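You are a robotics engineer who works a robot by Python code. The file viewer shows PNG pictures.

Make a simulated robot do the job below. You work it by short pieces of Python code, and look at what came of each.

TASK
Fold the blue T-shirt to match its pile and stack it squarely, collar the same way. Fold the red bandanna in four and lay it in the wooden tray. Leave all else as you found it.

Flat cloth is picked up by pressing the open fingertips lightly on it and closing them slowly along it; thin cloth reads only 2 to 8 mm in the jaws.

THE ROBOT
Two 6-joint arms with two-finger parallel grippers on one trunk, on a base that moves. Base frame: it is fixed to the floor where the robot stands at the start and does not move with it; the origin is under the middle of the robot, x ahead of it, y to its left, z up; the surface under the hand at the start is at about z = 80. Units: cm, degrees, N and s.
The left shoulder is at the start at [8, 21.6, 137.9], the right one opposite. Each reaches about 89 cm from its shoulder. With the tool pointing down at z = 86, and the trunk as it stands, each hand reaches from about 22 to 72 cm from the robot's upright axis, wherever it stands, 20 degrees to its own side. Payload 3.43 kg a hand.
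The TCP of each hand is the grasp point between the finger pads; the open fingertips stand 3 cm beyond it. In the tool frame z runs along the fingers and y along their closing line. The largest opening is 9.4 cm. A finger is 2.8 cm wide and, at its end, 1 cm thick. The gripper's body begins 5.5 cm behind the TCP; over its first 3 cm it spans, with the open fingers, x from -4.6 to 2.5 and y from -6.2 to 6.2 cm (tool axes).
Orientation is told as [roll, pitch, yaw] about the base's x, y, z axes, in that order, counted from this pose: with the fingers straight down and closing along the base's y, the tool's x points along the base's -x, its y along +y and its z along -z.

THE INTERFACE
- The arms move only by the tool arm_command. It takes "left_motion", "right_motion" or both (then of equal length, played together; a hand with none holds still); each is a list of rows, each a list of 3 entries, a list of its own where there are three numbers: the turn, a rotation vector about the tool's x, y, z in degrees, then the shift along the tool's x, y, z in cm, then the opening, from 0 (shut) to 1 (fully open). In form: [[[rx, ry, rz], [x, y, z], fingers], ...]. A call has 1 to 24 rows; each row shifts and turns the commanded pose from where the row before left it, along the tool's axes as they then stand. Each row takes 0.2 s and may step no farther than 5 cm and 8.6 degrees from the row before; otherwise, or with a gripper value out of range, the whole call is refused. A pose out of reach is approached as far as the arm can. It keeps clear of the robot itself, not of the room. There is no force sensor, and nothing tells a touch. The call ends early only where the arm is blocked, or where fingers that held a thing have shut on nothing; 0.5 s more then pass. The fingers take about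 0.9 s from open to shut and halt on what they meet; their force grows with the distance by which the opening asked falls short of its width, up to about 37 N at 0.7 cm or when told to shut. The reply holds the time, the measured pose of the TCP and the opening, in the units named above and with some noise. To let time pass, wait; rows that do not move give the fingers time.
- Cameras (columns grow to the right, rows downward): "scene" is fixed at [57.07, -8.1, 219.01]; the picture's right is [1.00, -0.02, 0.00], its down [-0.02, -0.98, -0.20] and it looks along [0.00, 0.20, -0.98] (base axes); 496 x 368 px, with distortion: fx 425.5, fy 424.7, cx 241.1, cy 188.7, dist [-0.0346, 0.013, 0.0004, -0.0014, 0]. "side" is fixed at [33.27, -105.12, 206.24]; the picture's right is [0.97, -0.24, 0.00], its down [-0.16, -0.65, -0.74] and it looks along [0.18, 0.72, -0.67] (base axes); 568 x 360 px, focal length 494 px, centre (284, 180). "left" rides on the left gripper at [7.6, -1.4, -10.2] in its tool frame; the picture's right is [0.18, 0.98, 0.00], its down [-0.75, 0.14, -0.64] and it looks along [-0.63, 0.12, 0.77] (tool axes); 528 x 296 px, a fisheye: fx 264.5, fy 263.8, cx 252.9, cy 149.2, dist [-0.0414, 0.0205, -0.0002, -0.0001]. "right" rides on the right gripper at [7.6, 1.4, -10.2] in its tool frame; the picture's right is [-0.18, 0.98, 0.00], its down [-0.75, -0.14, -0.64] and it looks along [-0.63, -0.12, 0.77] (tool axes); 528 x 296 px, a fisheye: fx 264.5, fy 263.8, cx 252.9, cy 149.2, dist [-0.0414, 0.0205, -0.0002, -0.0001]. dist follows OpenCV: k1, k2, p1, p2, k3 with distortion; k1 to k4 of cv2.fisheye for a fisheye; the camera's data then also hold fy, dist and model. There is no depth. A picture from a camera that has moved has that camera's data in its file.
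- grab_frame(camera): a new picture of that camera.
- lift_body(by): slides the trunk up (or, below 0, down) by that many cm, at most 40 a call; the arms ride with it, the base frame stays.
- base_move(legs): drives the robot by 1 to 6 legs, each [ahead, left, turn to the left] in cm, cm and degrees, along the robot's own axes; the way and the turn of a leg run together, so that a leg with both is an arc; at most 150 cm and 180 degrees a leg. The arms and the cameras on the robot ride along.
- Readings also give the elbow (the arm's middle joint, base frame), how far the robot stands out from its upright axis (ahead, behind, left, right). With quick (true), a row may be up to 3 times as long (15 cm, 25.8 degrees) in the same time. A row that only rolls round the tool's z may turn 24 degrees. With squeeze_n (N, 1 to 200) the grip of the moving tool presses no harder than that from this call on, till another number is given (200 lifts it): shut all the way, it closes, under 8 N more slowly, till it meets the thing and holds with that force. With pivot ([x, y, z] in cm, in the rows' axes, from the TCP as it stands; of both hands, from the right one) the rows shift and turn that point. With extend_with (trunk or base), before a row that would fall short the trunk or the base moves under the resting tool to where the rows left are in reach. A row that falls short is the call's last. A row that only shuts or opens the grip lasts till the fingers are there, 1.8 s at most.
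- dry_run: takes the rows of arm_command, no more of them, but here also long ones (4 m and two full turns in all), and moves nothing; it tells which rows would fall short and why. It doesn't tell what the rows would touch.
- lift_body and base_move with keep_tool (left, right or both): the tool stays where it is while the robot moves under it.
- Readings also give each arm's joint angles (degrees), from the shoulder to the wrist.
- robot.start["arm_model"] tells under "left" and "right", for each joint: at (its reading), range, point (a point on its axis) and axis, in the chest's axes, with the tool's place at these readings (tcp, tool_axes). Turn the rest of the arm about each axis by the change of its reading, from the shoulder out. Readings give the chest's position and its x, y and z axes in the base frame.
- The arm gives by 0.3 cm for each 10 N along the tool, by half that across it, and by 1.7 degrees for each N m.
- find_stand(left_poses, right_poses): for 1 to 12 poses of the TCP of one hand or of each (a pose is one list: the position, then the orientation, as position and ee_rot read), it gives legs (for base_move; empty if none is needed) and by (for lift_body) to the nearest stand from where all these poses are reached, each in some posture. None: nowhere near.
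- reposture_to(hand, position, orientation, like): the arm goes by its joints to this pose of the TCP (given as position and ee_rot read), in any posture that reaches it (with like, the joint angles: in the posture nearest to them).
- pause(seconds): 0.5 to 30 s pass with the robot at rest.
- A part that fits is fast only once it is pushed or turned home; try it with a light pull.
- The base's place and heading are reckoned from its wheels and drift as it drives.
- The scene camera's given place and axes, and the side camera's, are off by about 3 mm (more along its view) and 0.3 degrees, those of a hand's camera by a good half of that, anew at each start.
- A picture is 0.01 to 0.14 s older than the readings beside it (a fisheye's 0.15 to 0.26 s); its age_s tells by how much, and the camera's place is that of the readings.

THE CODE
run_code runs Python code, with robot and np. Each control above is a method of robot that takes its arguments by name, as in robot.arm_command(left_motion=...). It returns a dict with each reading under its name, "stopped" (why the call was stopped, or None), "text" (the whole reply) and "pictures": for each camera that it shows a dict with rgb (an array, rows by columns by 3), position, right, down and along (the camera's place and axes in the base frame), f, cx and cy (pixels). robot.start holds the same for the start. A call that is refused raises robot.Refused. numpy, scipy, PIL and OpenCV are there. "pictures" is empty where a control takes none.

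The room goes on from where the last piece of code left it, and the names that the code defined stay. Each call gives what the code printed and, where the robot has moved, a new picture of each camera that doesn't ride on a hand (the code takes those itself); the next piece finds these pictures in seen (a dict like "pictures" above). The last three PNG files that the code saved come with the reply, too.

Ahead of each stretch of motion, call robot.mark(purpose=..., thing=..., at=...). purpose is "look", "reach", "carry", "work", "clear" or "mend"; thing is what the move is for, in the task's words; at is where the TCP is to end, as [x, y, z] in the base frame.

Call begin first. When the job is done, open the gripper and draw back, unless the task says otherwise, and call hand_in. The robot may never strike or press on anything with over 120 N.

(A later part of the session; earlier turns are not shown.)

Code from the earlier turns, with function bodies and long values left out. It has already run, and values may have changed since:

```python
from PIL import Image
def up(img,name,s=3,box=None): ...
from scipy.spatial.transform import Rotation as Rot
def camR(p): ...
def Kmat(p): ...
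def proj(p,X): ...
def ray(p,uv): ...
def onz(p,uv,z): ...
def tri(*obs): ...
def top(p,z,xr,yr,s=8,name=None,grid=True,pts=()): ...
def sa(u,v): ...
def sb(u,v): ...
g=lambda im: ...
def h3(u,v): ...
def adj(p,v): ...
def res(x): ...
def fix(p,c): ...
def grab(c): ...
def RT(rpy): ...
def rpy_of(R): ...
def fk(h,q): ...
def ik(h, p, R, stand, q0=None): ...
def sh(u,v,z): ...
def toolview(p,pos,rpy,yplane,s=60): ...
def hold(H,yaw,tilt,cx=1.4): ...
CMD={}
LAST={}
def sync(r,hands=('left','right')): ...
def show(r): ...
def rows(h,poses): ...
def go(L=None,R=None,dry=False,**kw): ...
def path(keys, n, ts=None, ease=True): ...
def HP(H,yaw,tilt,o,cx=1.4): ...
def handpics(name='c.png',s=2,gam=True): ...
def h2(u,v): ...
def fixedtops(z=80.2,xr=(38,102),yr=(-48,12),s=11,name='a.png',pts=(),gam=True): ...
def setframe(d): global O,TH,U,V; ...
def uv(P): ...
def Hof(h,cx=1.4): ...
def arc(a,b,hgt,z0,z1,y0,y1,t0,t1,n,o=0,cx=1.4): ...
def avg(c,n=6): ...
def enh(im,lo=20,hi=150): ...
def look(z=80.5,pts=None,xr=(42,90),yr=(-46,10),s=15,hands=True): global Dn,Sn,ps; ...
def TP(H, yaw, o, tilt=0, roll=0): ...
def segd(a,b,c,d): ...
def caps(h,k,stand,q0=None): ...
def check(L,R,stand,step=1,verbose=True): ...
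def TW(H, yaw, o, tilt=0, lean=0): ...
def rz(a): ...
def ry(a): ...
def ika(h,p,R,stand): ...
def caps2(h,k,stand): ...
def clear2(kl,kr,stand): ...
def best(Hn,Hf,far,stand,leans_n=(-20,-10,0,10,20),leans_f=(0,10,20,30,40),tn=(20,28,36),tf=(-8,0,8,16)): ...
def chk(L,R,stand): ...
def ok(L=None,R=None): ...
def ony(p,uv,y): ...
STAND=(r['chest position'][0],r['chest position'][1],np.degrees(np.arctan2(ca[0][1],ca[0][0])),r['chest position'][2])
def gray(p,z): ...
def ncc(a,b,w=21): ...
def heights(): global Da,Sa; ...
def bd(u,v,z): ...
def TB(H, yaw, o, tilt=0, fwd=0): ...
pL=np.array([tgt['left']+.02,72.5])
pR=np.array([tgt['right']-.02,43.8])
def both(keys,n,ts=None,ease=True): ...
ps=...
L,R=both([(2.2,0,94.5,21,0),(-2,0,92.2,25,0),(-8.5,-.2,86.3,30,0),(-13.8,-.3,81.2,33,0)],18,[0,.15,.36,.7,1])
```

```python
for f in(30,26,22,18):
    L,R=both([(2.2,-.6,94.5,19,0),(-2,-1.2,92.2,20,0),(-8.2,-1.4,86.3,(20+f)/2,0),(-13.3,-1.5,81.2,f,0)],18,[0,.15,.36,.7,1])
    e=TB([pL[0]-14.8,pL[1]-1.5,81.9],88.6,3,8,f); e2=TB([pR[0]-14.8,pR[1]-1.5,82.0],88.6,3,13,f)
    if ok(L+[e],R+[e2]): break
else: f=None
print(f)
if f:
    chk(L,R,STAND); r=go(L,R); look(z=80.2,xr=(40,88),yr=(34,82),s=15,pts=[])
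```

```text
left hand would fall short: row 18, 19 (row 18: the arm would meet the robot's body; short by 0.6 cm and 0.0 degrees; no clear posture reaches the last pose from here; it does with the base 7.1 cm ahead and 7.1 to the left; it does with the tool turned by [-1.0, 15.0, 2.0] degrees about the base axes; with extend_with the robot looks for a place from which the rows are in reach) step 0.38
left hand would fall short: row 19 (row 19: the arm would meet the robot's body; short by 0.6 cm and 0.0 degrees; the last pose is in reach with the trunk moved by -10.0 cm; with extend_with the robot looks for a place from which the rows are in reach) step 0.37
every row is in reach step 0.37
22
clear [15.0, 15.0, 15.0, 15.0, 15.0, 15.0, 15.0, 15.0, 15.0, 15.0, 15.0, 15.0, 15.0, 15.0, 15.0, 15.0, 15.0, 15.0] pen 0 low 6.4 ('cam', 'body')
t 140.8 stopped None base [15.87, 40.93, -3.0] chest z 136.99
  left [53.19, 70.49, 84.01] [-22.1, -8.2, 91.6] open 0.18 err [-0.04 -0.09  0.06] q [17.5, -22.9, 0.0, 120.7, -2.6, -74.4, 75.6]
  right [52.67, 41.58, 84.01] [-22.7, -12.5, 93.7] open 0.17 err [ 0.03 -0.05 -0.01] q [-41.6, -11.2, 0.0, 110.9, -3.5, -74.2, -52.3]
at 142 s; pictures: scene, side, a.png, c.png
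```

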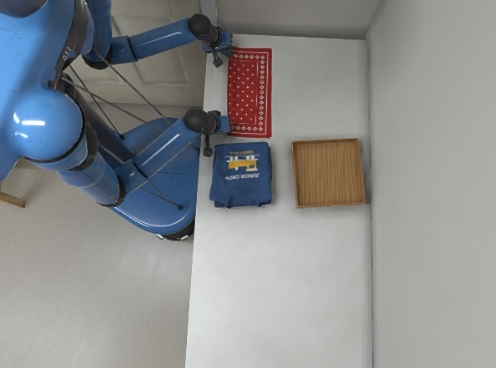

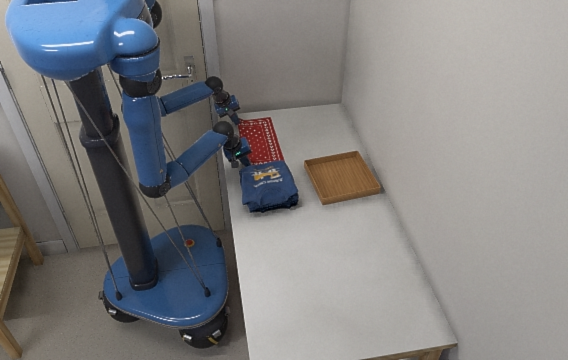

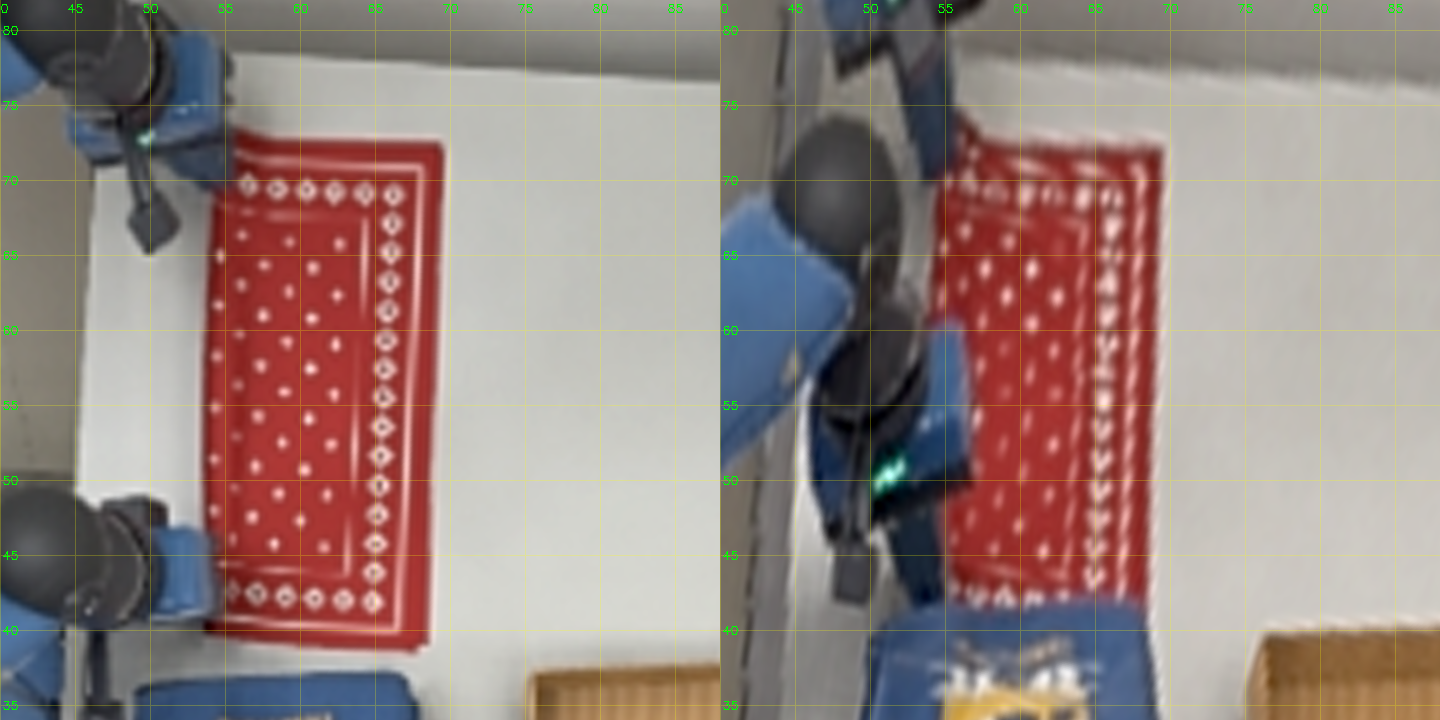

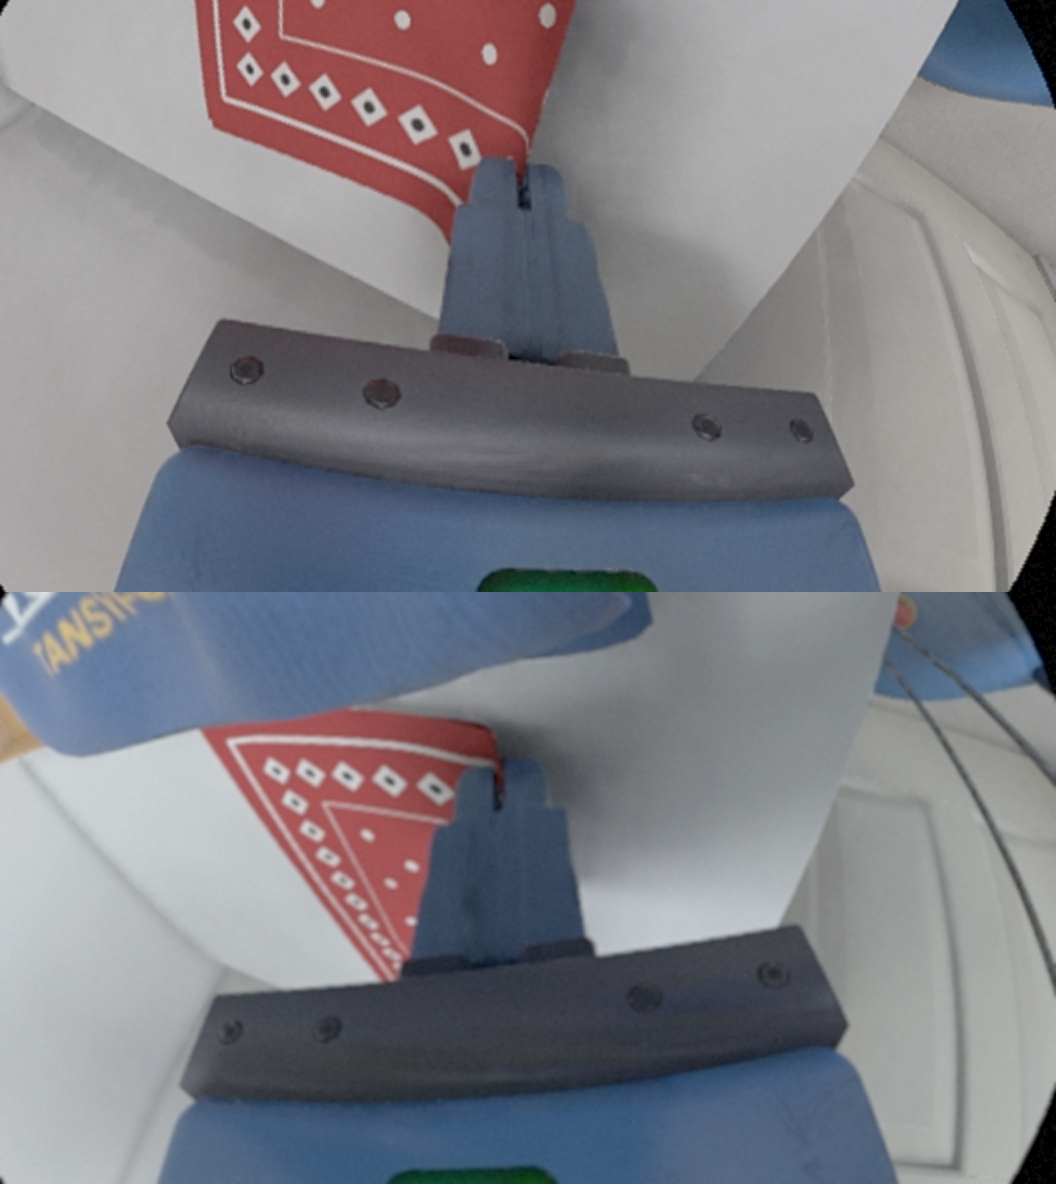

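```python
L,R=both([(-14.8,-1.5,81.9,22,3.2),(-15,-1.5,85,16,4),(-13,-1.5,87.5,8,4.5)],10,[0,.42,.75,1],ease=False)
chk(L,R,STAND)
if ok(L,R):
    robot.mark(purpose='clear',thing='red bandanna: let go of the first fold',at=L[-1][0].round(1).tolist())
    r=go(L,R); look(z=80.2,xr=(40,88),yr=(34,82),s=15,pts=[])
    a=top(ps['left'],80.2,(46,74),(36,78),20); b=top(ps['right'],80.2,(46,74),(36,78),20); Image.fromarray(np.hstack([a,b])).save('b.png')
```

```text
clear [15.0, 15.0, 15.0, 15.0, 15.0, 15.0, 15.0, 15.0, 15.0, 15.0] pen 0 low 6.5 ('cam', 'body')
every row is in reach step 0.37
t 145.1 stopped None base [15.87, 40.93, -3.0] chest z 136.99
  left [54.23, 70.48, 90.51] [-8.1, -8.2, 89.6] open 4.47 err [ 0.   -0.1   0.07] q [14.5, -11.5, 0.0, 126.1, -6.4, -104.8, 75.2]
  right [53.7, 41.55, 90.49] [-8.3, -13.1, 90.4] open 4.59 err [ 0.07 -0.08 -0.02] q [-35.3, -1.7, 0.0, 115.9, 6.7, -100.0, -55.1]
at 145 s; pictures: scene, side, a.png, c.png, b.png
```

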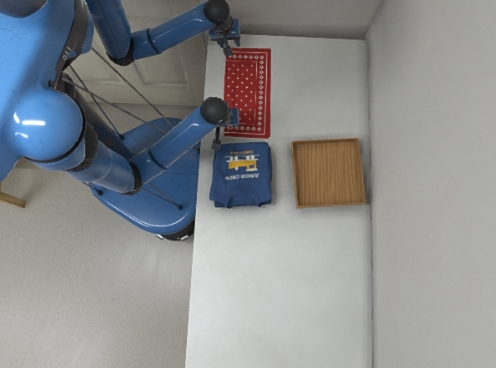

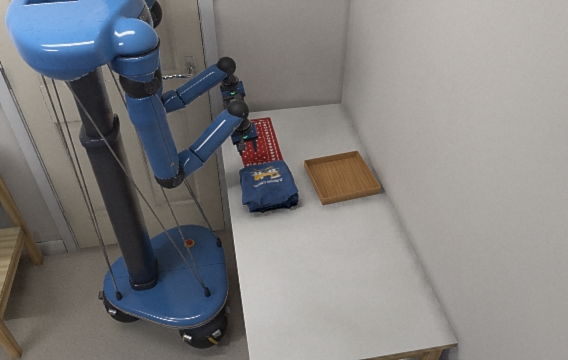

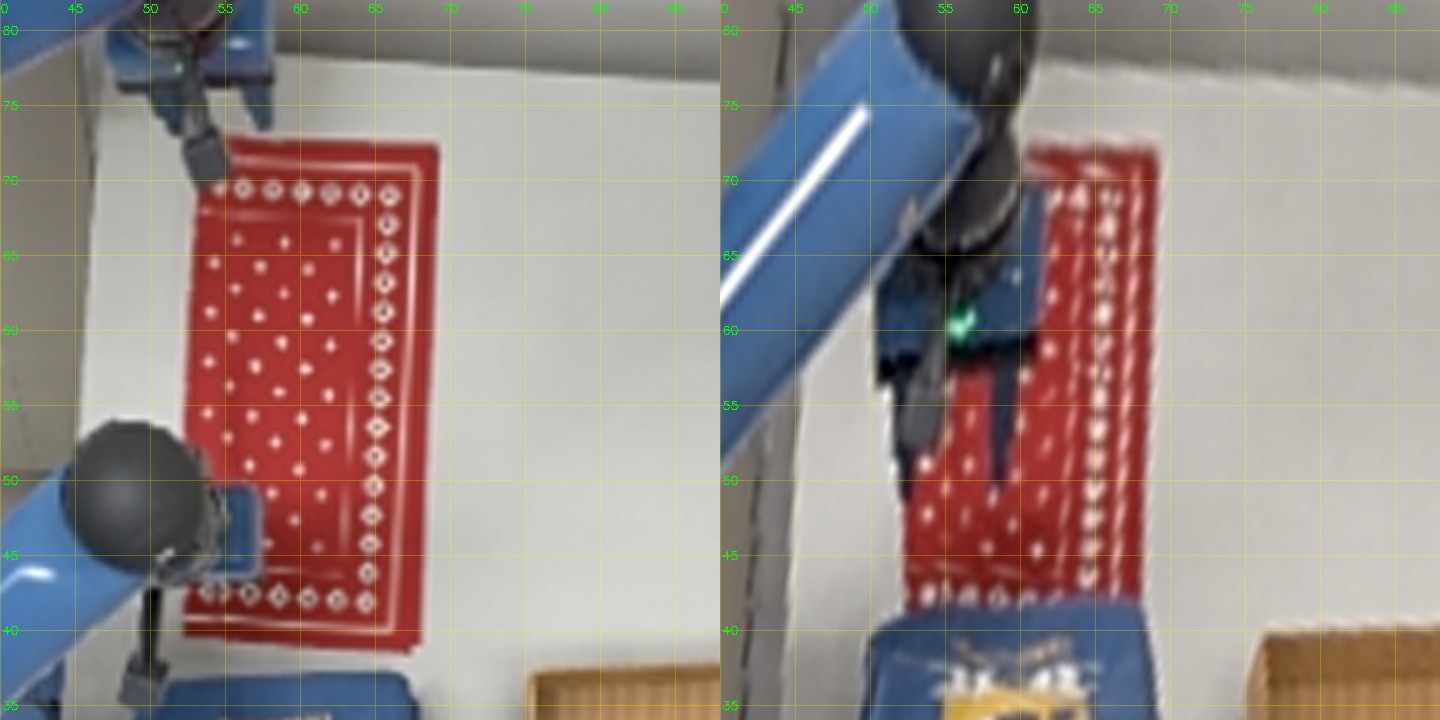

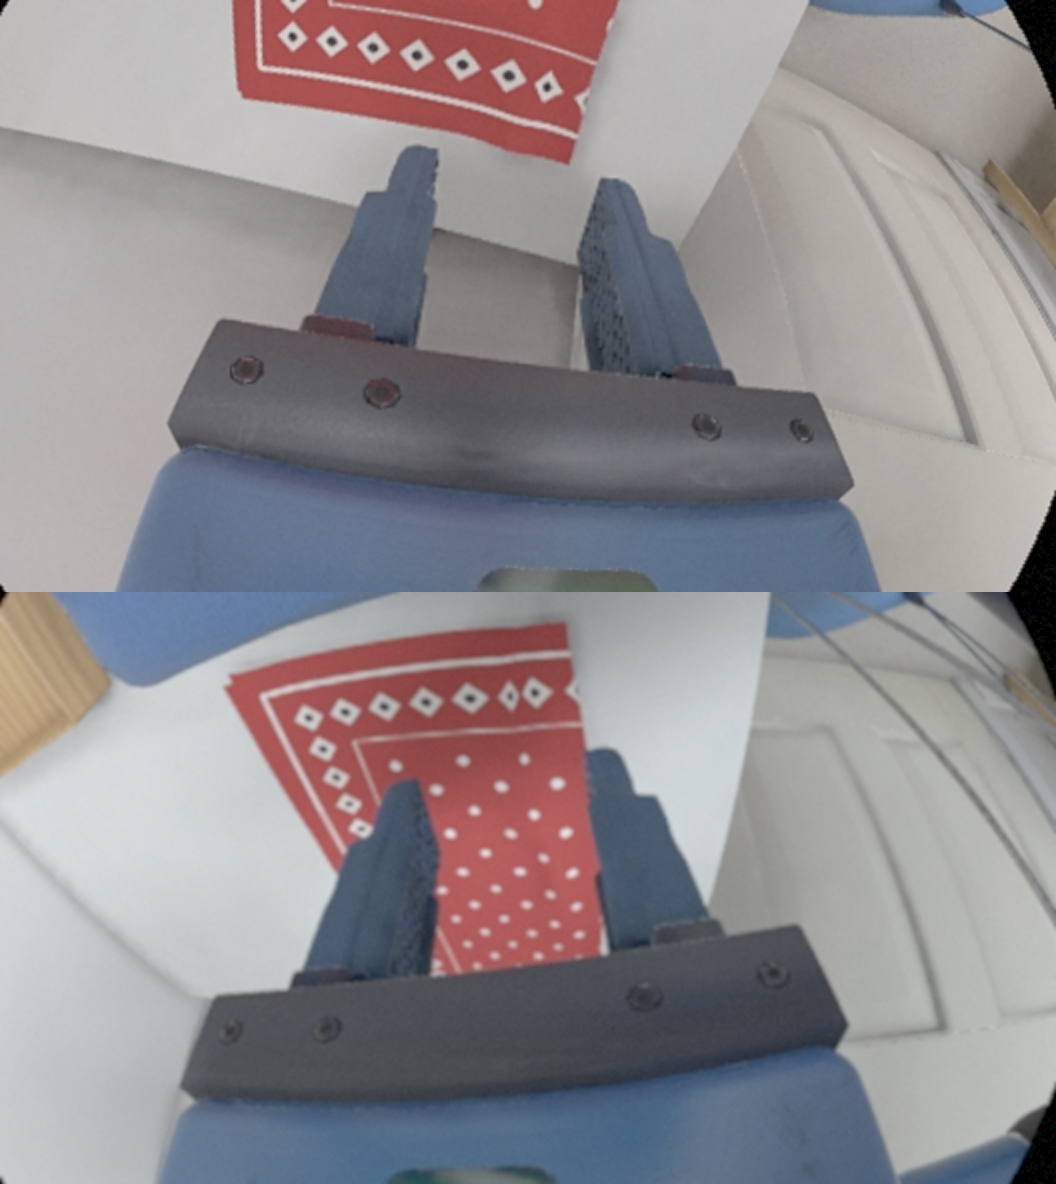

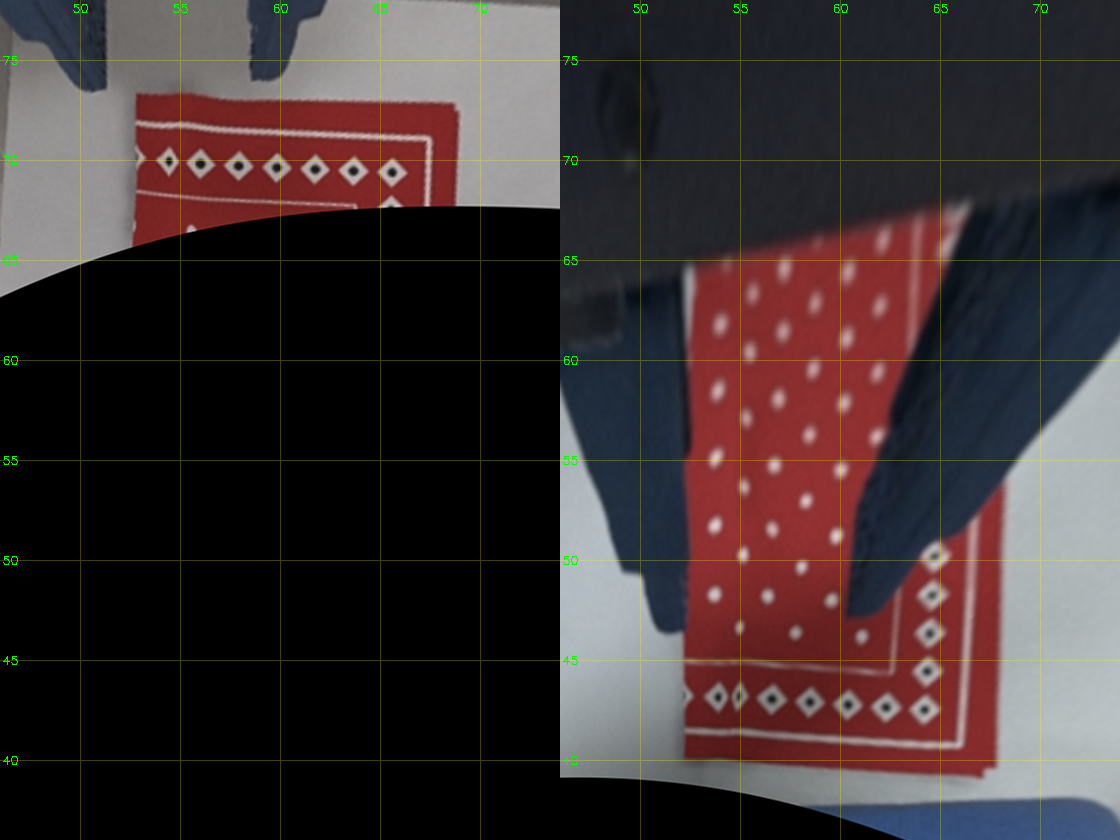

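```python
def pair(C,psi,lean,o,half=5.75,tn=24,tf=0,dzn=.5):
    Rz=rz(np.radians(psi)); out=[]
    for s,t,dz in((-1,tn,dzn),(1,tf,0)):
        Rm=Rz@Rot.from_euler('x',lean,degrees=True).as_matrix()@RT([0,-t,0]); H=np.array(C,float)+Rz@Rot.from_euler('x',lean,degrees=True).as_matrix()@[s*half,0,dz]
        out.append((H-Rm@[0,0,3.],Rm,o))
    return out
for C,psi,ln in[([60.65,56.3,80],-2,0),([61,56,90],-4,12),([66,54,98],-18,24),([79,47,100],-50,30),([90,35,100],-75,33),([95.3,26.2,98],-87.8,34),([88,26,90],-87.8,32),([80.2,25.7,81.8],-87.8,28)]:
    a,b=pair(C,psi,ln,0); c=clear2(a,b,STAND); print(C,round(c[0],1),round(c[1],1),round(c[2],1),c[3],[round(c[i][k]) for i in(4,5) for k in('q1','q6','D')])
a,b=pair([60.65,56.3,82.8],-2,0,4.5)
L=path([CMD['left'],TW([54,65,88],40,4.5,20,0),a],16,ts=[0,.5,1]); R=path([CMD['right'],TW([63,47,88],40,4.5,5,0),b],16,ts=[0,.52,1])
chk(L,R,STAND)
if ok(L,R):
    robot.mark(purpose='reach',thing='red bandanna: both ends of its cross middle line',at=[66.4,56.1,83])
    r=go(L,R); ps=handpics()
    a=top(ps['left'],80.3,(49,70),(46,67),32,pts=[Hof('left',0)]); b=top(ps['right'],80.2,(52,73),(46,67),32,pts=[Hof('right',0)]); Image.fromarray(np.hstack([a,b])).save('b.png')
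```

```text
[60.65, 56.3, 80] 1.9 0 7.3 ('body', 'cam') [-12, 73, 41, -43, 82, 66]
[61, 56, 90] 1.9 0 15.4 ('body', 'cam') [-23, 96, 34, -39, 98, 59]
[66, 54, 98] 1.9 0 14.6 ('body', 'cam') [-24, 106, 33, -30, 100, 55]
[79, 47, 100] 1.9 0 16.1 ('body', 'cam') [-14, 92, 41, -20, 89, 56]
[90, 35, 100] 1.9 0 21.8 ('body', 'cam') [-15, 76, 55, -10, 79, 59]
[95.3, 26.2, 98] 1.9 0 21.4 ('body', 'cam') [-17, 59, 65, -4, 70, 63]
[88, 26, 90] 1.9 0 13.7 ('body', 'cam') [-20, 58, 62, -3, 69, 60]
[80.2, 25.7, 81.8] 1.9 0 6.1 ('body', 'cam') [-23, 55, 61, -3, 67, 58]
clear [14.0, 12.5, 10.9, 9.4, 8.5, 8.3, 7.4, 5.4, 4.4, 4.2, 3.8, 1.7, 0.8, 1.2, 1.7, 1.9] pen 0 low 10.1 ('body', 'cam')
every row is in reach step 0.93
t 148.7 stopped None base [15.87, 40.93, -3.0] chest z 136.99
  left [53.65, 56.49, 86.03] [0.0, -23.8, -2.1] open 4.47 err [-0.03 -0.05 -0.01] q [-12.1, -23.0, 0.0, 124.4, -5.3, -78.1, 13.0]
  right [66.43, 56.1, 85.79] [0.1, 0.1, -1.9] open 4.59 err [ 0.03  0.   -0.01] q [-43.1, 38.7, 0.0, 49.6, 0.1, -88.2, 42.1]
at 149 s; pictures: scene, side, c.png, b.png
```

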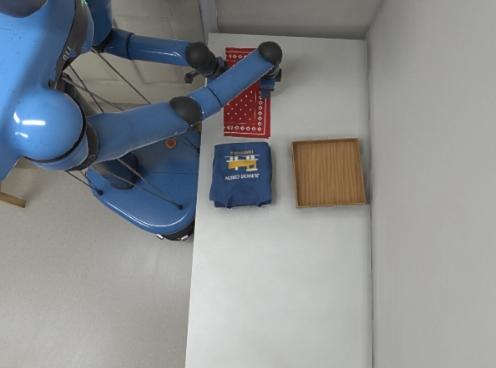

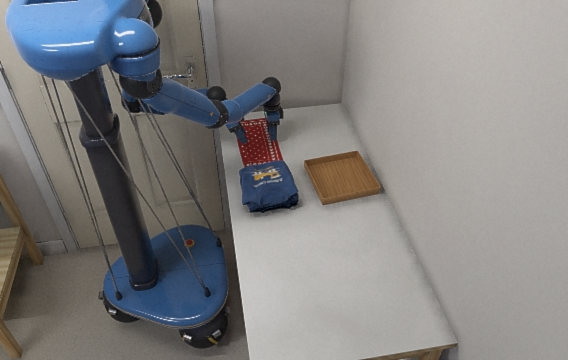

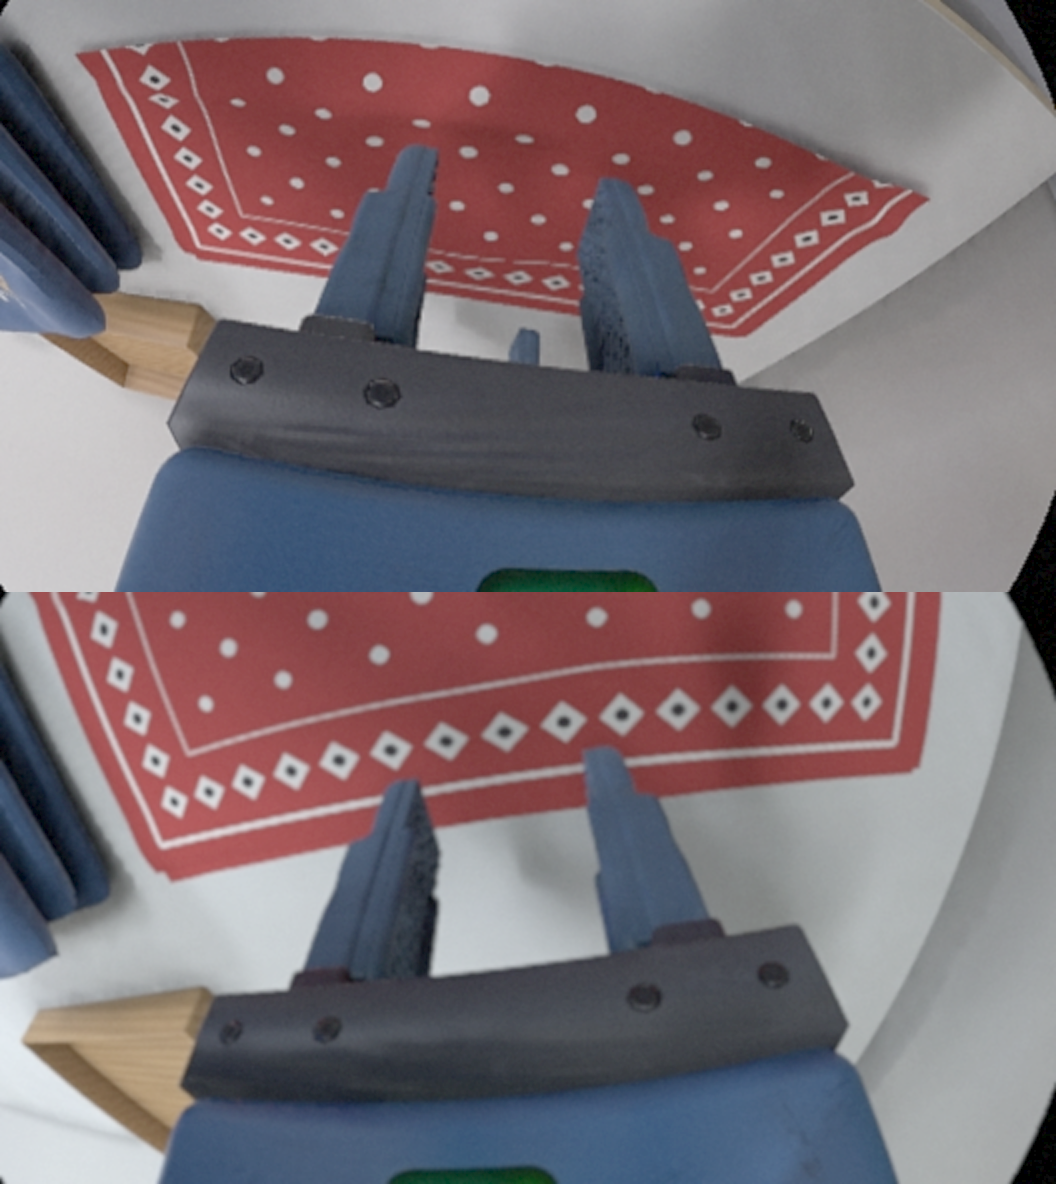

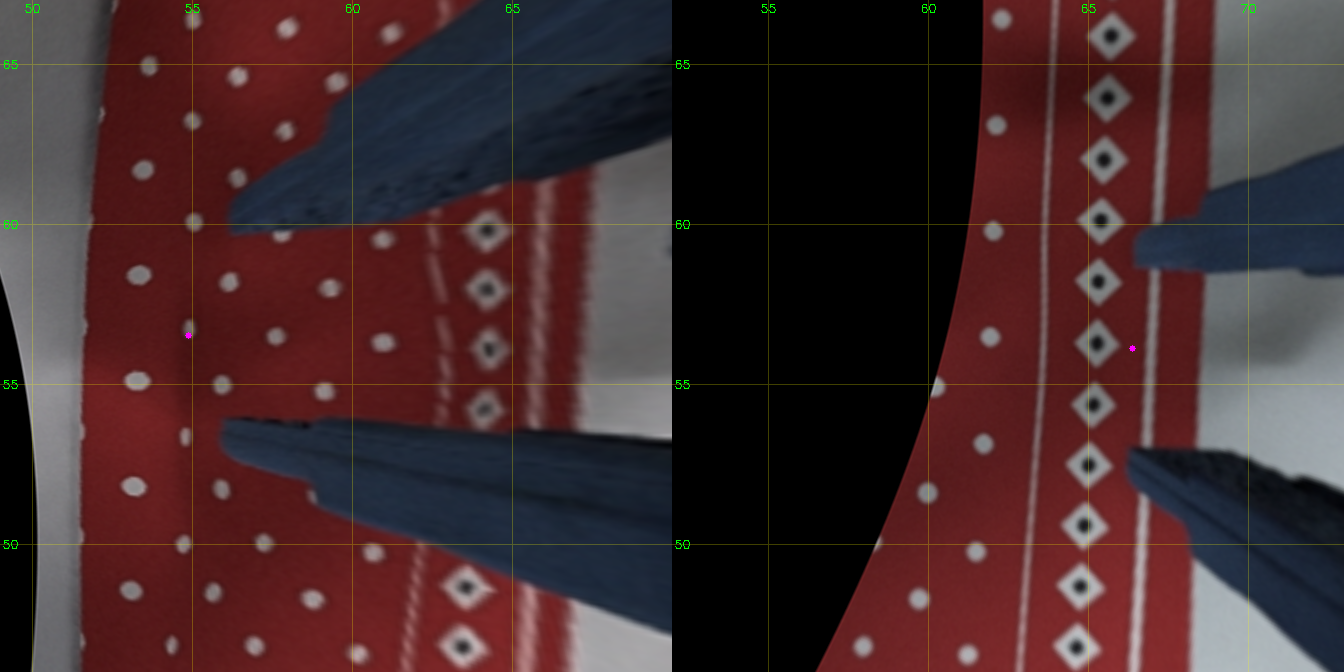

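```python
a,b=pair([60.8,56.33,79.92],-2,0,4.5,half=5.9,dzn=.57)
L=path([CMD['left'],a],4); R=path([CMD['right'],b],4)
L+=path([a,(a[0],a[1],0)],12,ease=False); R+=path([b,(b[0],b[1],0)],12,ease=False); L+=[L[-1]]; R+=[R[-1]]
if ok(L,R):
    r=go(L,R); look(z=80.2,xr=(40,88),yr=(34,82),s=15,pts=[])
    a=top(ps['left'],80.2,(46,74),(36,78),20); b=top(ps['right'],80.2,(46,74),(36,78),20); Image.fromarray(np.hstack([a,b])).save('b.png')
```

```text
every row is in reach step 0.17
t 156.1 stopped None base [15.87, 40.93, -3.0] chest z 136.99
  left [53.61, 56.45, 83.44] [-0.1, -24.3, -2.0] open 0.2 err [-0.07 -0.13  0.21] q [-12.1, -23.4, 0.0, 119.8, -5.4, -72.7, 13.5]
  right [66.76, 56.1, 83.15] [0.1, -0.1, -1.9] open 0.22 err [ 0.06 -0.02  0.23] q [-42.9, 41.2, 0.0, 40.1, 0.0, -81.1, 41.9]
at 158 s; pictures: scene, side, a.png, c.png, b.png
```

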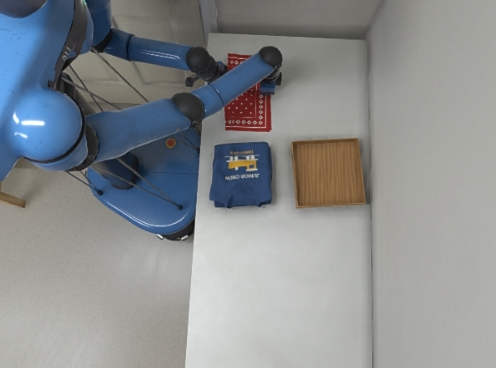

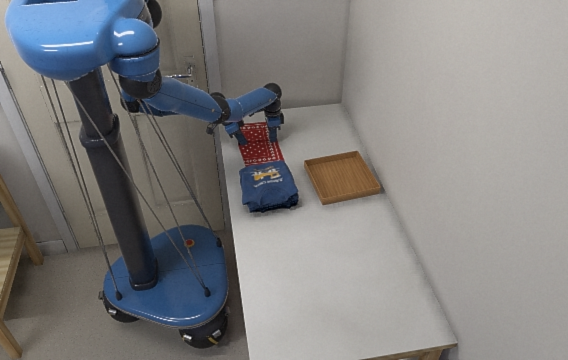

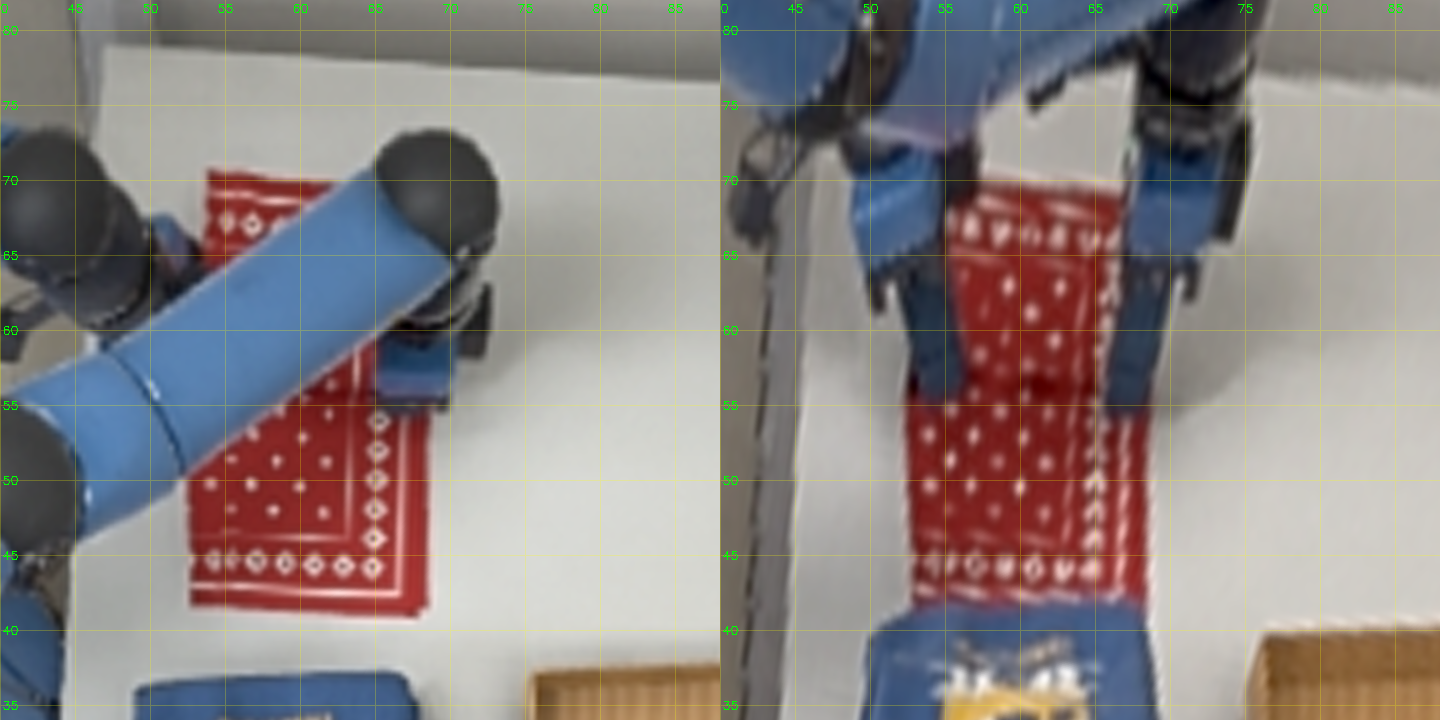

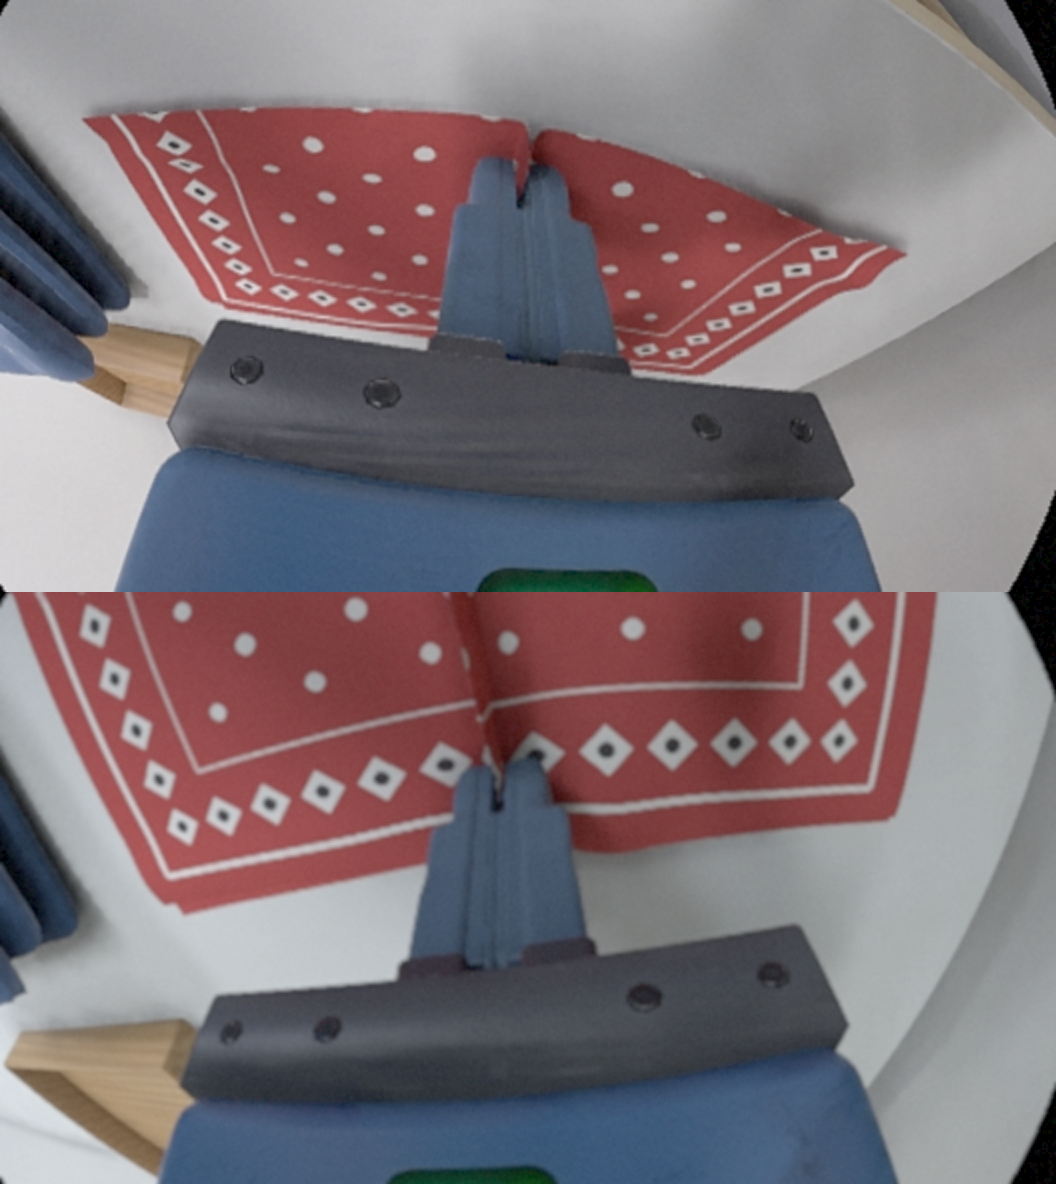

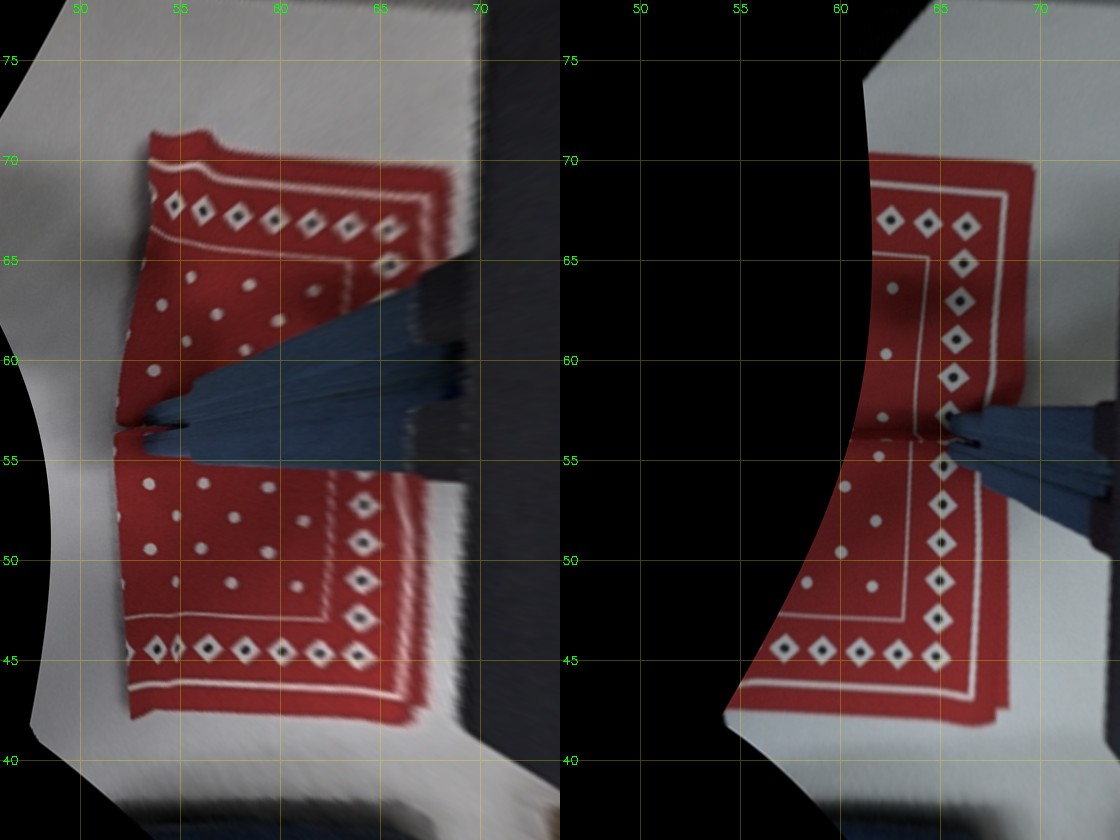

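```python
def pairpath(keys,n,ts=None,ease=True):
    K=[pair(C,psi,ln,o,half=5.9,dzn=.57) for C,psi,ln,o in keys]
    return path([CMD['left']]+[k[0] for k in K],n,ts,ease),path([CMD['right']]+[k[1] for k in K],n,ts,ease)
L,R=pairpath([([60.8,56.3,84],-2,3,0),([61.2,56.2,90.5],-3,12,0),([64.5,55.5,97],-12,22,0)],13,[0,.25,.6,1])
chk(L,R,STAND)
if ok(L,R):
    robot.mark(purpose='carry',thing='red bandanna: folded in four, into the wooden tray',at=[79,20,84.5])
    r=go(L,R); ps=handpics(); up(avg('side')['rgb'],'b.png',7,(215,70,355,200)); up(avg('scene')['rgb'],'a.png',6,(200,0,360,160))
```

```text
clear [2.2, 2.2, 2.2, 2.2, 2.2, 2.2, 2.2, 2.2, 2.1, 2.1, 2.1, 2.1, 2.2] pen 0 low 7.9 ('body', 'cam')
every row is in reach step 0.37
t 163.9 stopped None base [15.87, 40.93, -3.0] chest z 136.99
  left [57.25, 55.7, 100.1] [24.0, -22.0, -21.6] open 0.2 err [-0.03 -0.07  0.03] q [-24.4, -8.4, 0.0, 136.9, -27.3, -107.0, -2.7]
  right [70.07, 53.16, 99.77] [22.1, 0.1, -12.1] open 0.21 err [ 0.03 -0.01 -0.01] q [-33.0, 32.4, 0.0, 83.2, 16.5, -100.0, 47.3]
at 165 s; pictures: scene, side, c.png, b.png, a.png
```

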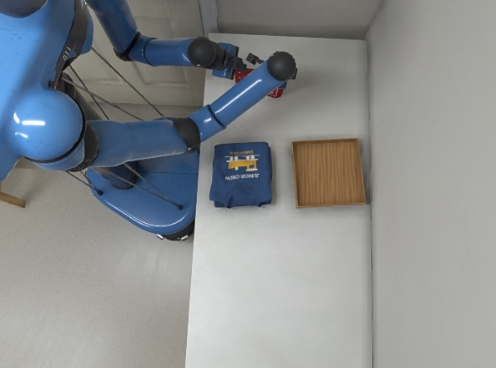

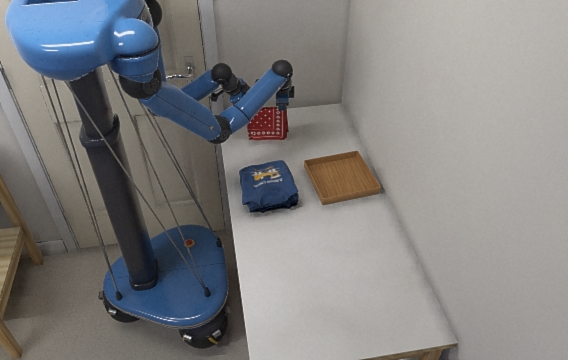

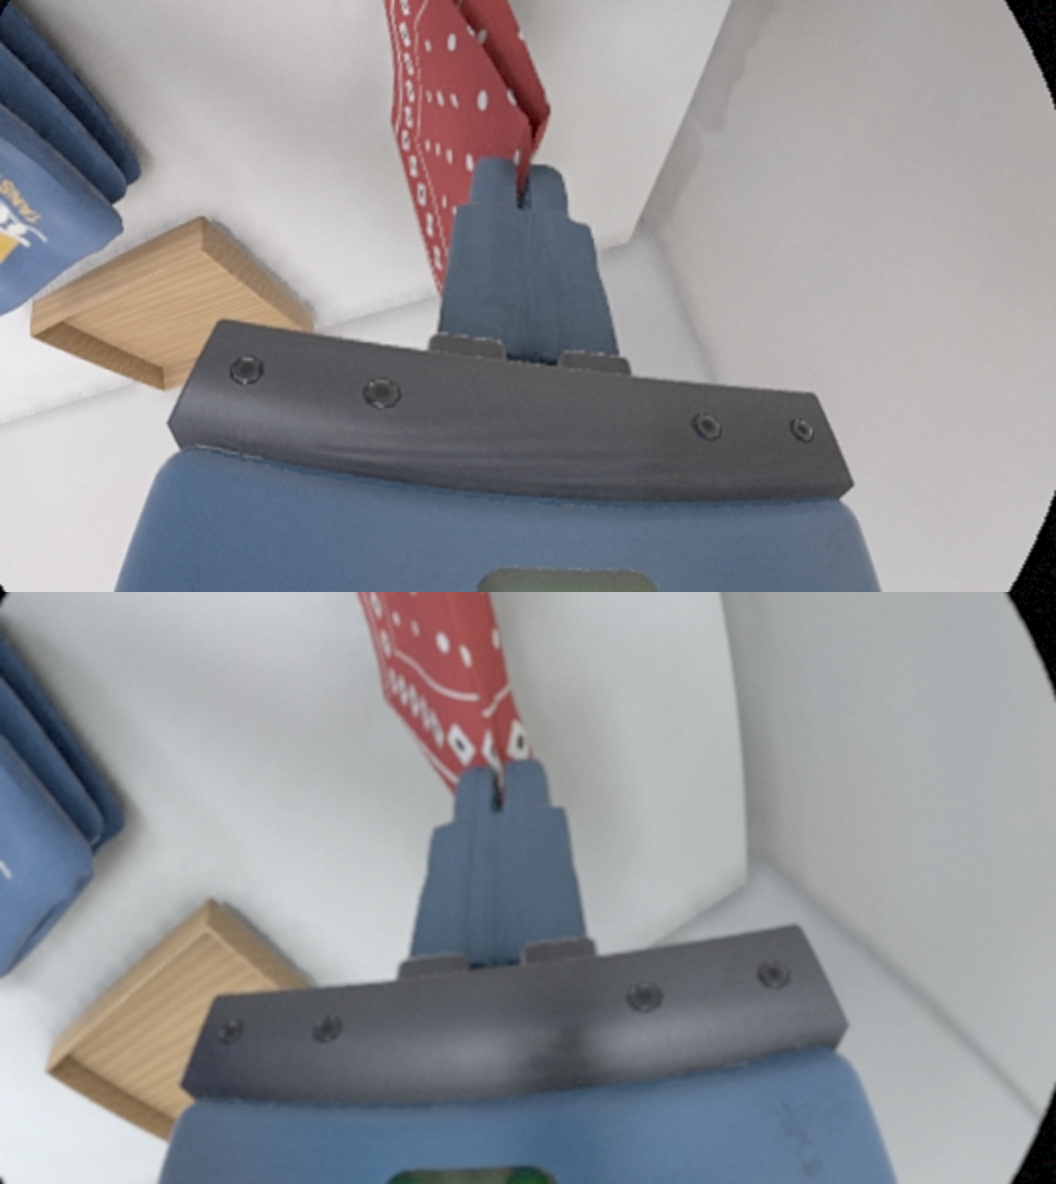

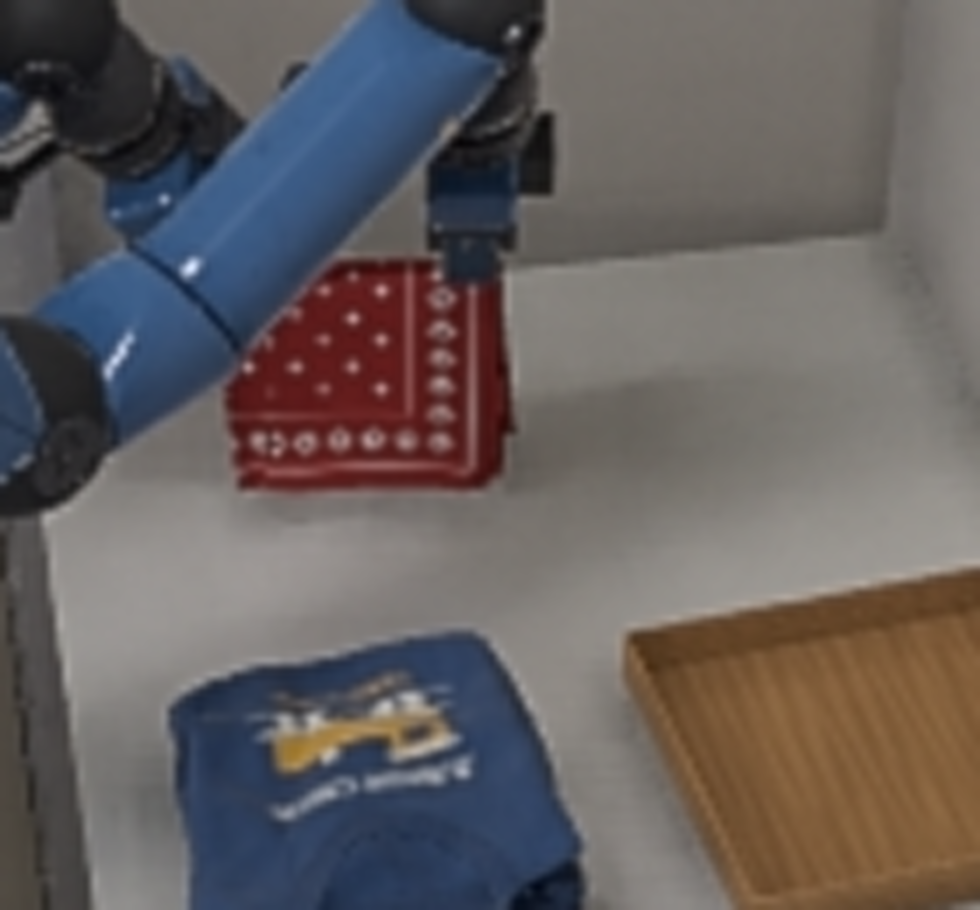

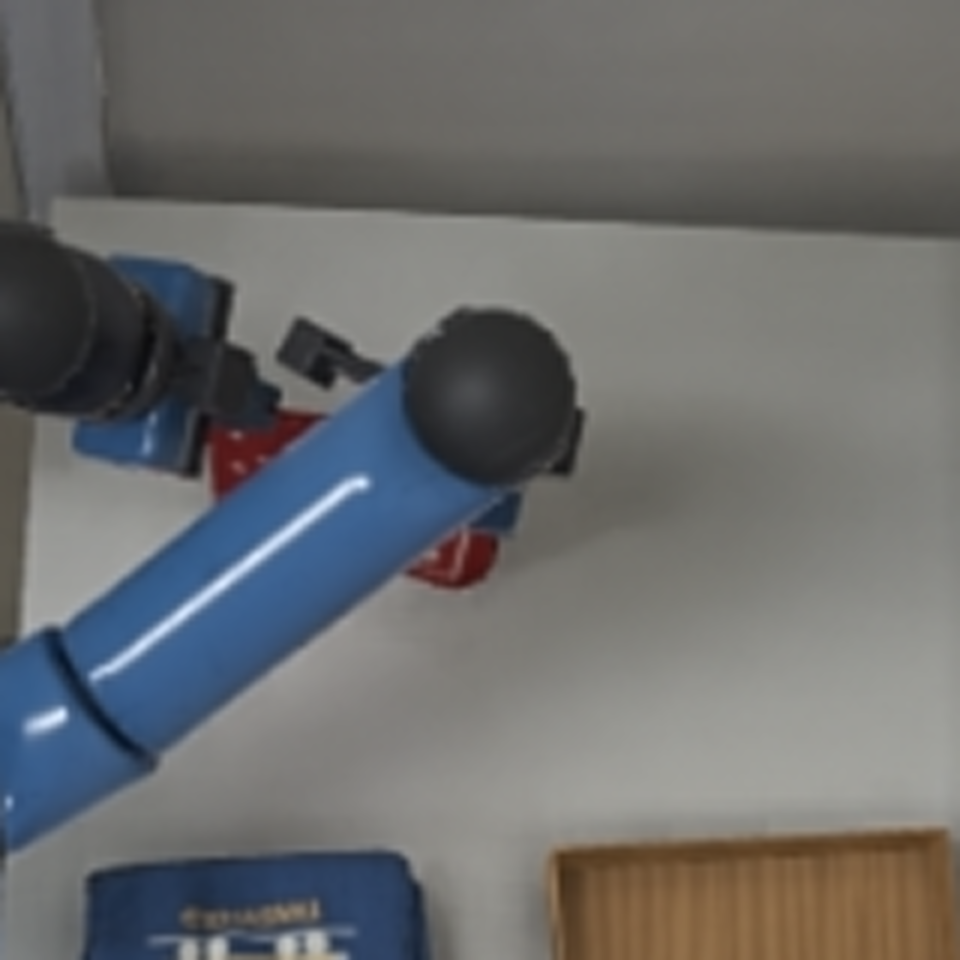

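```python
print(CMD)
show(LAST) if isinstance(LAST,dict) else None
look(80.5,xr=(40,105),yr=(5,80),s=10)
```

```text
{'left': (array([ 57.27753453,  55.76728972, 100.06956859]), array([[-0.86190358,  0.19277236,  0.46900004],
       [ 0.33897344,  0.90692266,  0.25017652],
       [-0.37711965,  0.37460659, -0.8470246 ]]), np.float64(0.0)), 'right': (array([70.03741557, 53.1740594 , 99.78155156]), array([[-9.78147601e-01,  1.92772363e-01,  7.78850902e-02],
       [ 2.07911691e-01,  9.06922663e-01,  3.66420541e-01],
       [ 6.93889390e-18,  3.74606593e-01, -9.27183855e-01]]), np.float64(0.0))}
t 163.9 stopped None base [15.87, 40.93, -3.0] chest z 136.99
  left [57.25, 55.7, 100.1] [24.0, -22.0, -21.6] open 0.2 err [-0.03 -0.07  0.03] q [-24.4, -8.4, 0.0, 136.9, -27.3, -107.0, -2.7]
  right [70.07, 53.16, 99.77] [22.1, 0.1, -12.1] open 0.21 err [ 0.03 -0.01 -0.01] q [-33.0, 32.4, 0.0, 83.2, 16.5, -100.0, 47.3]
at 165 s; pictures: a.png, c.png
```

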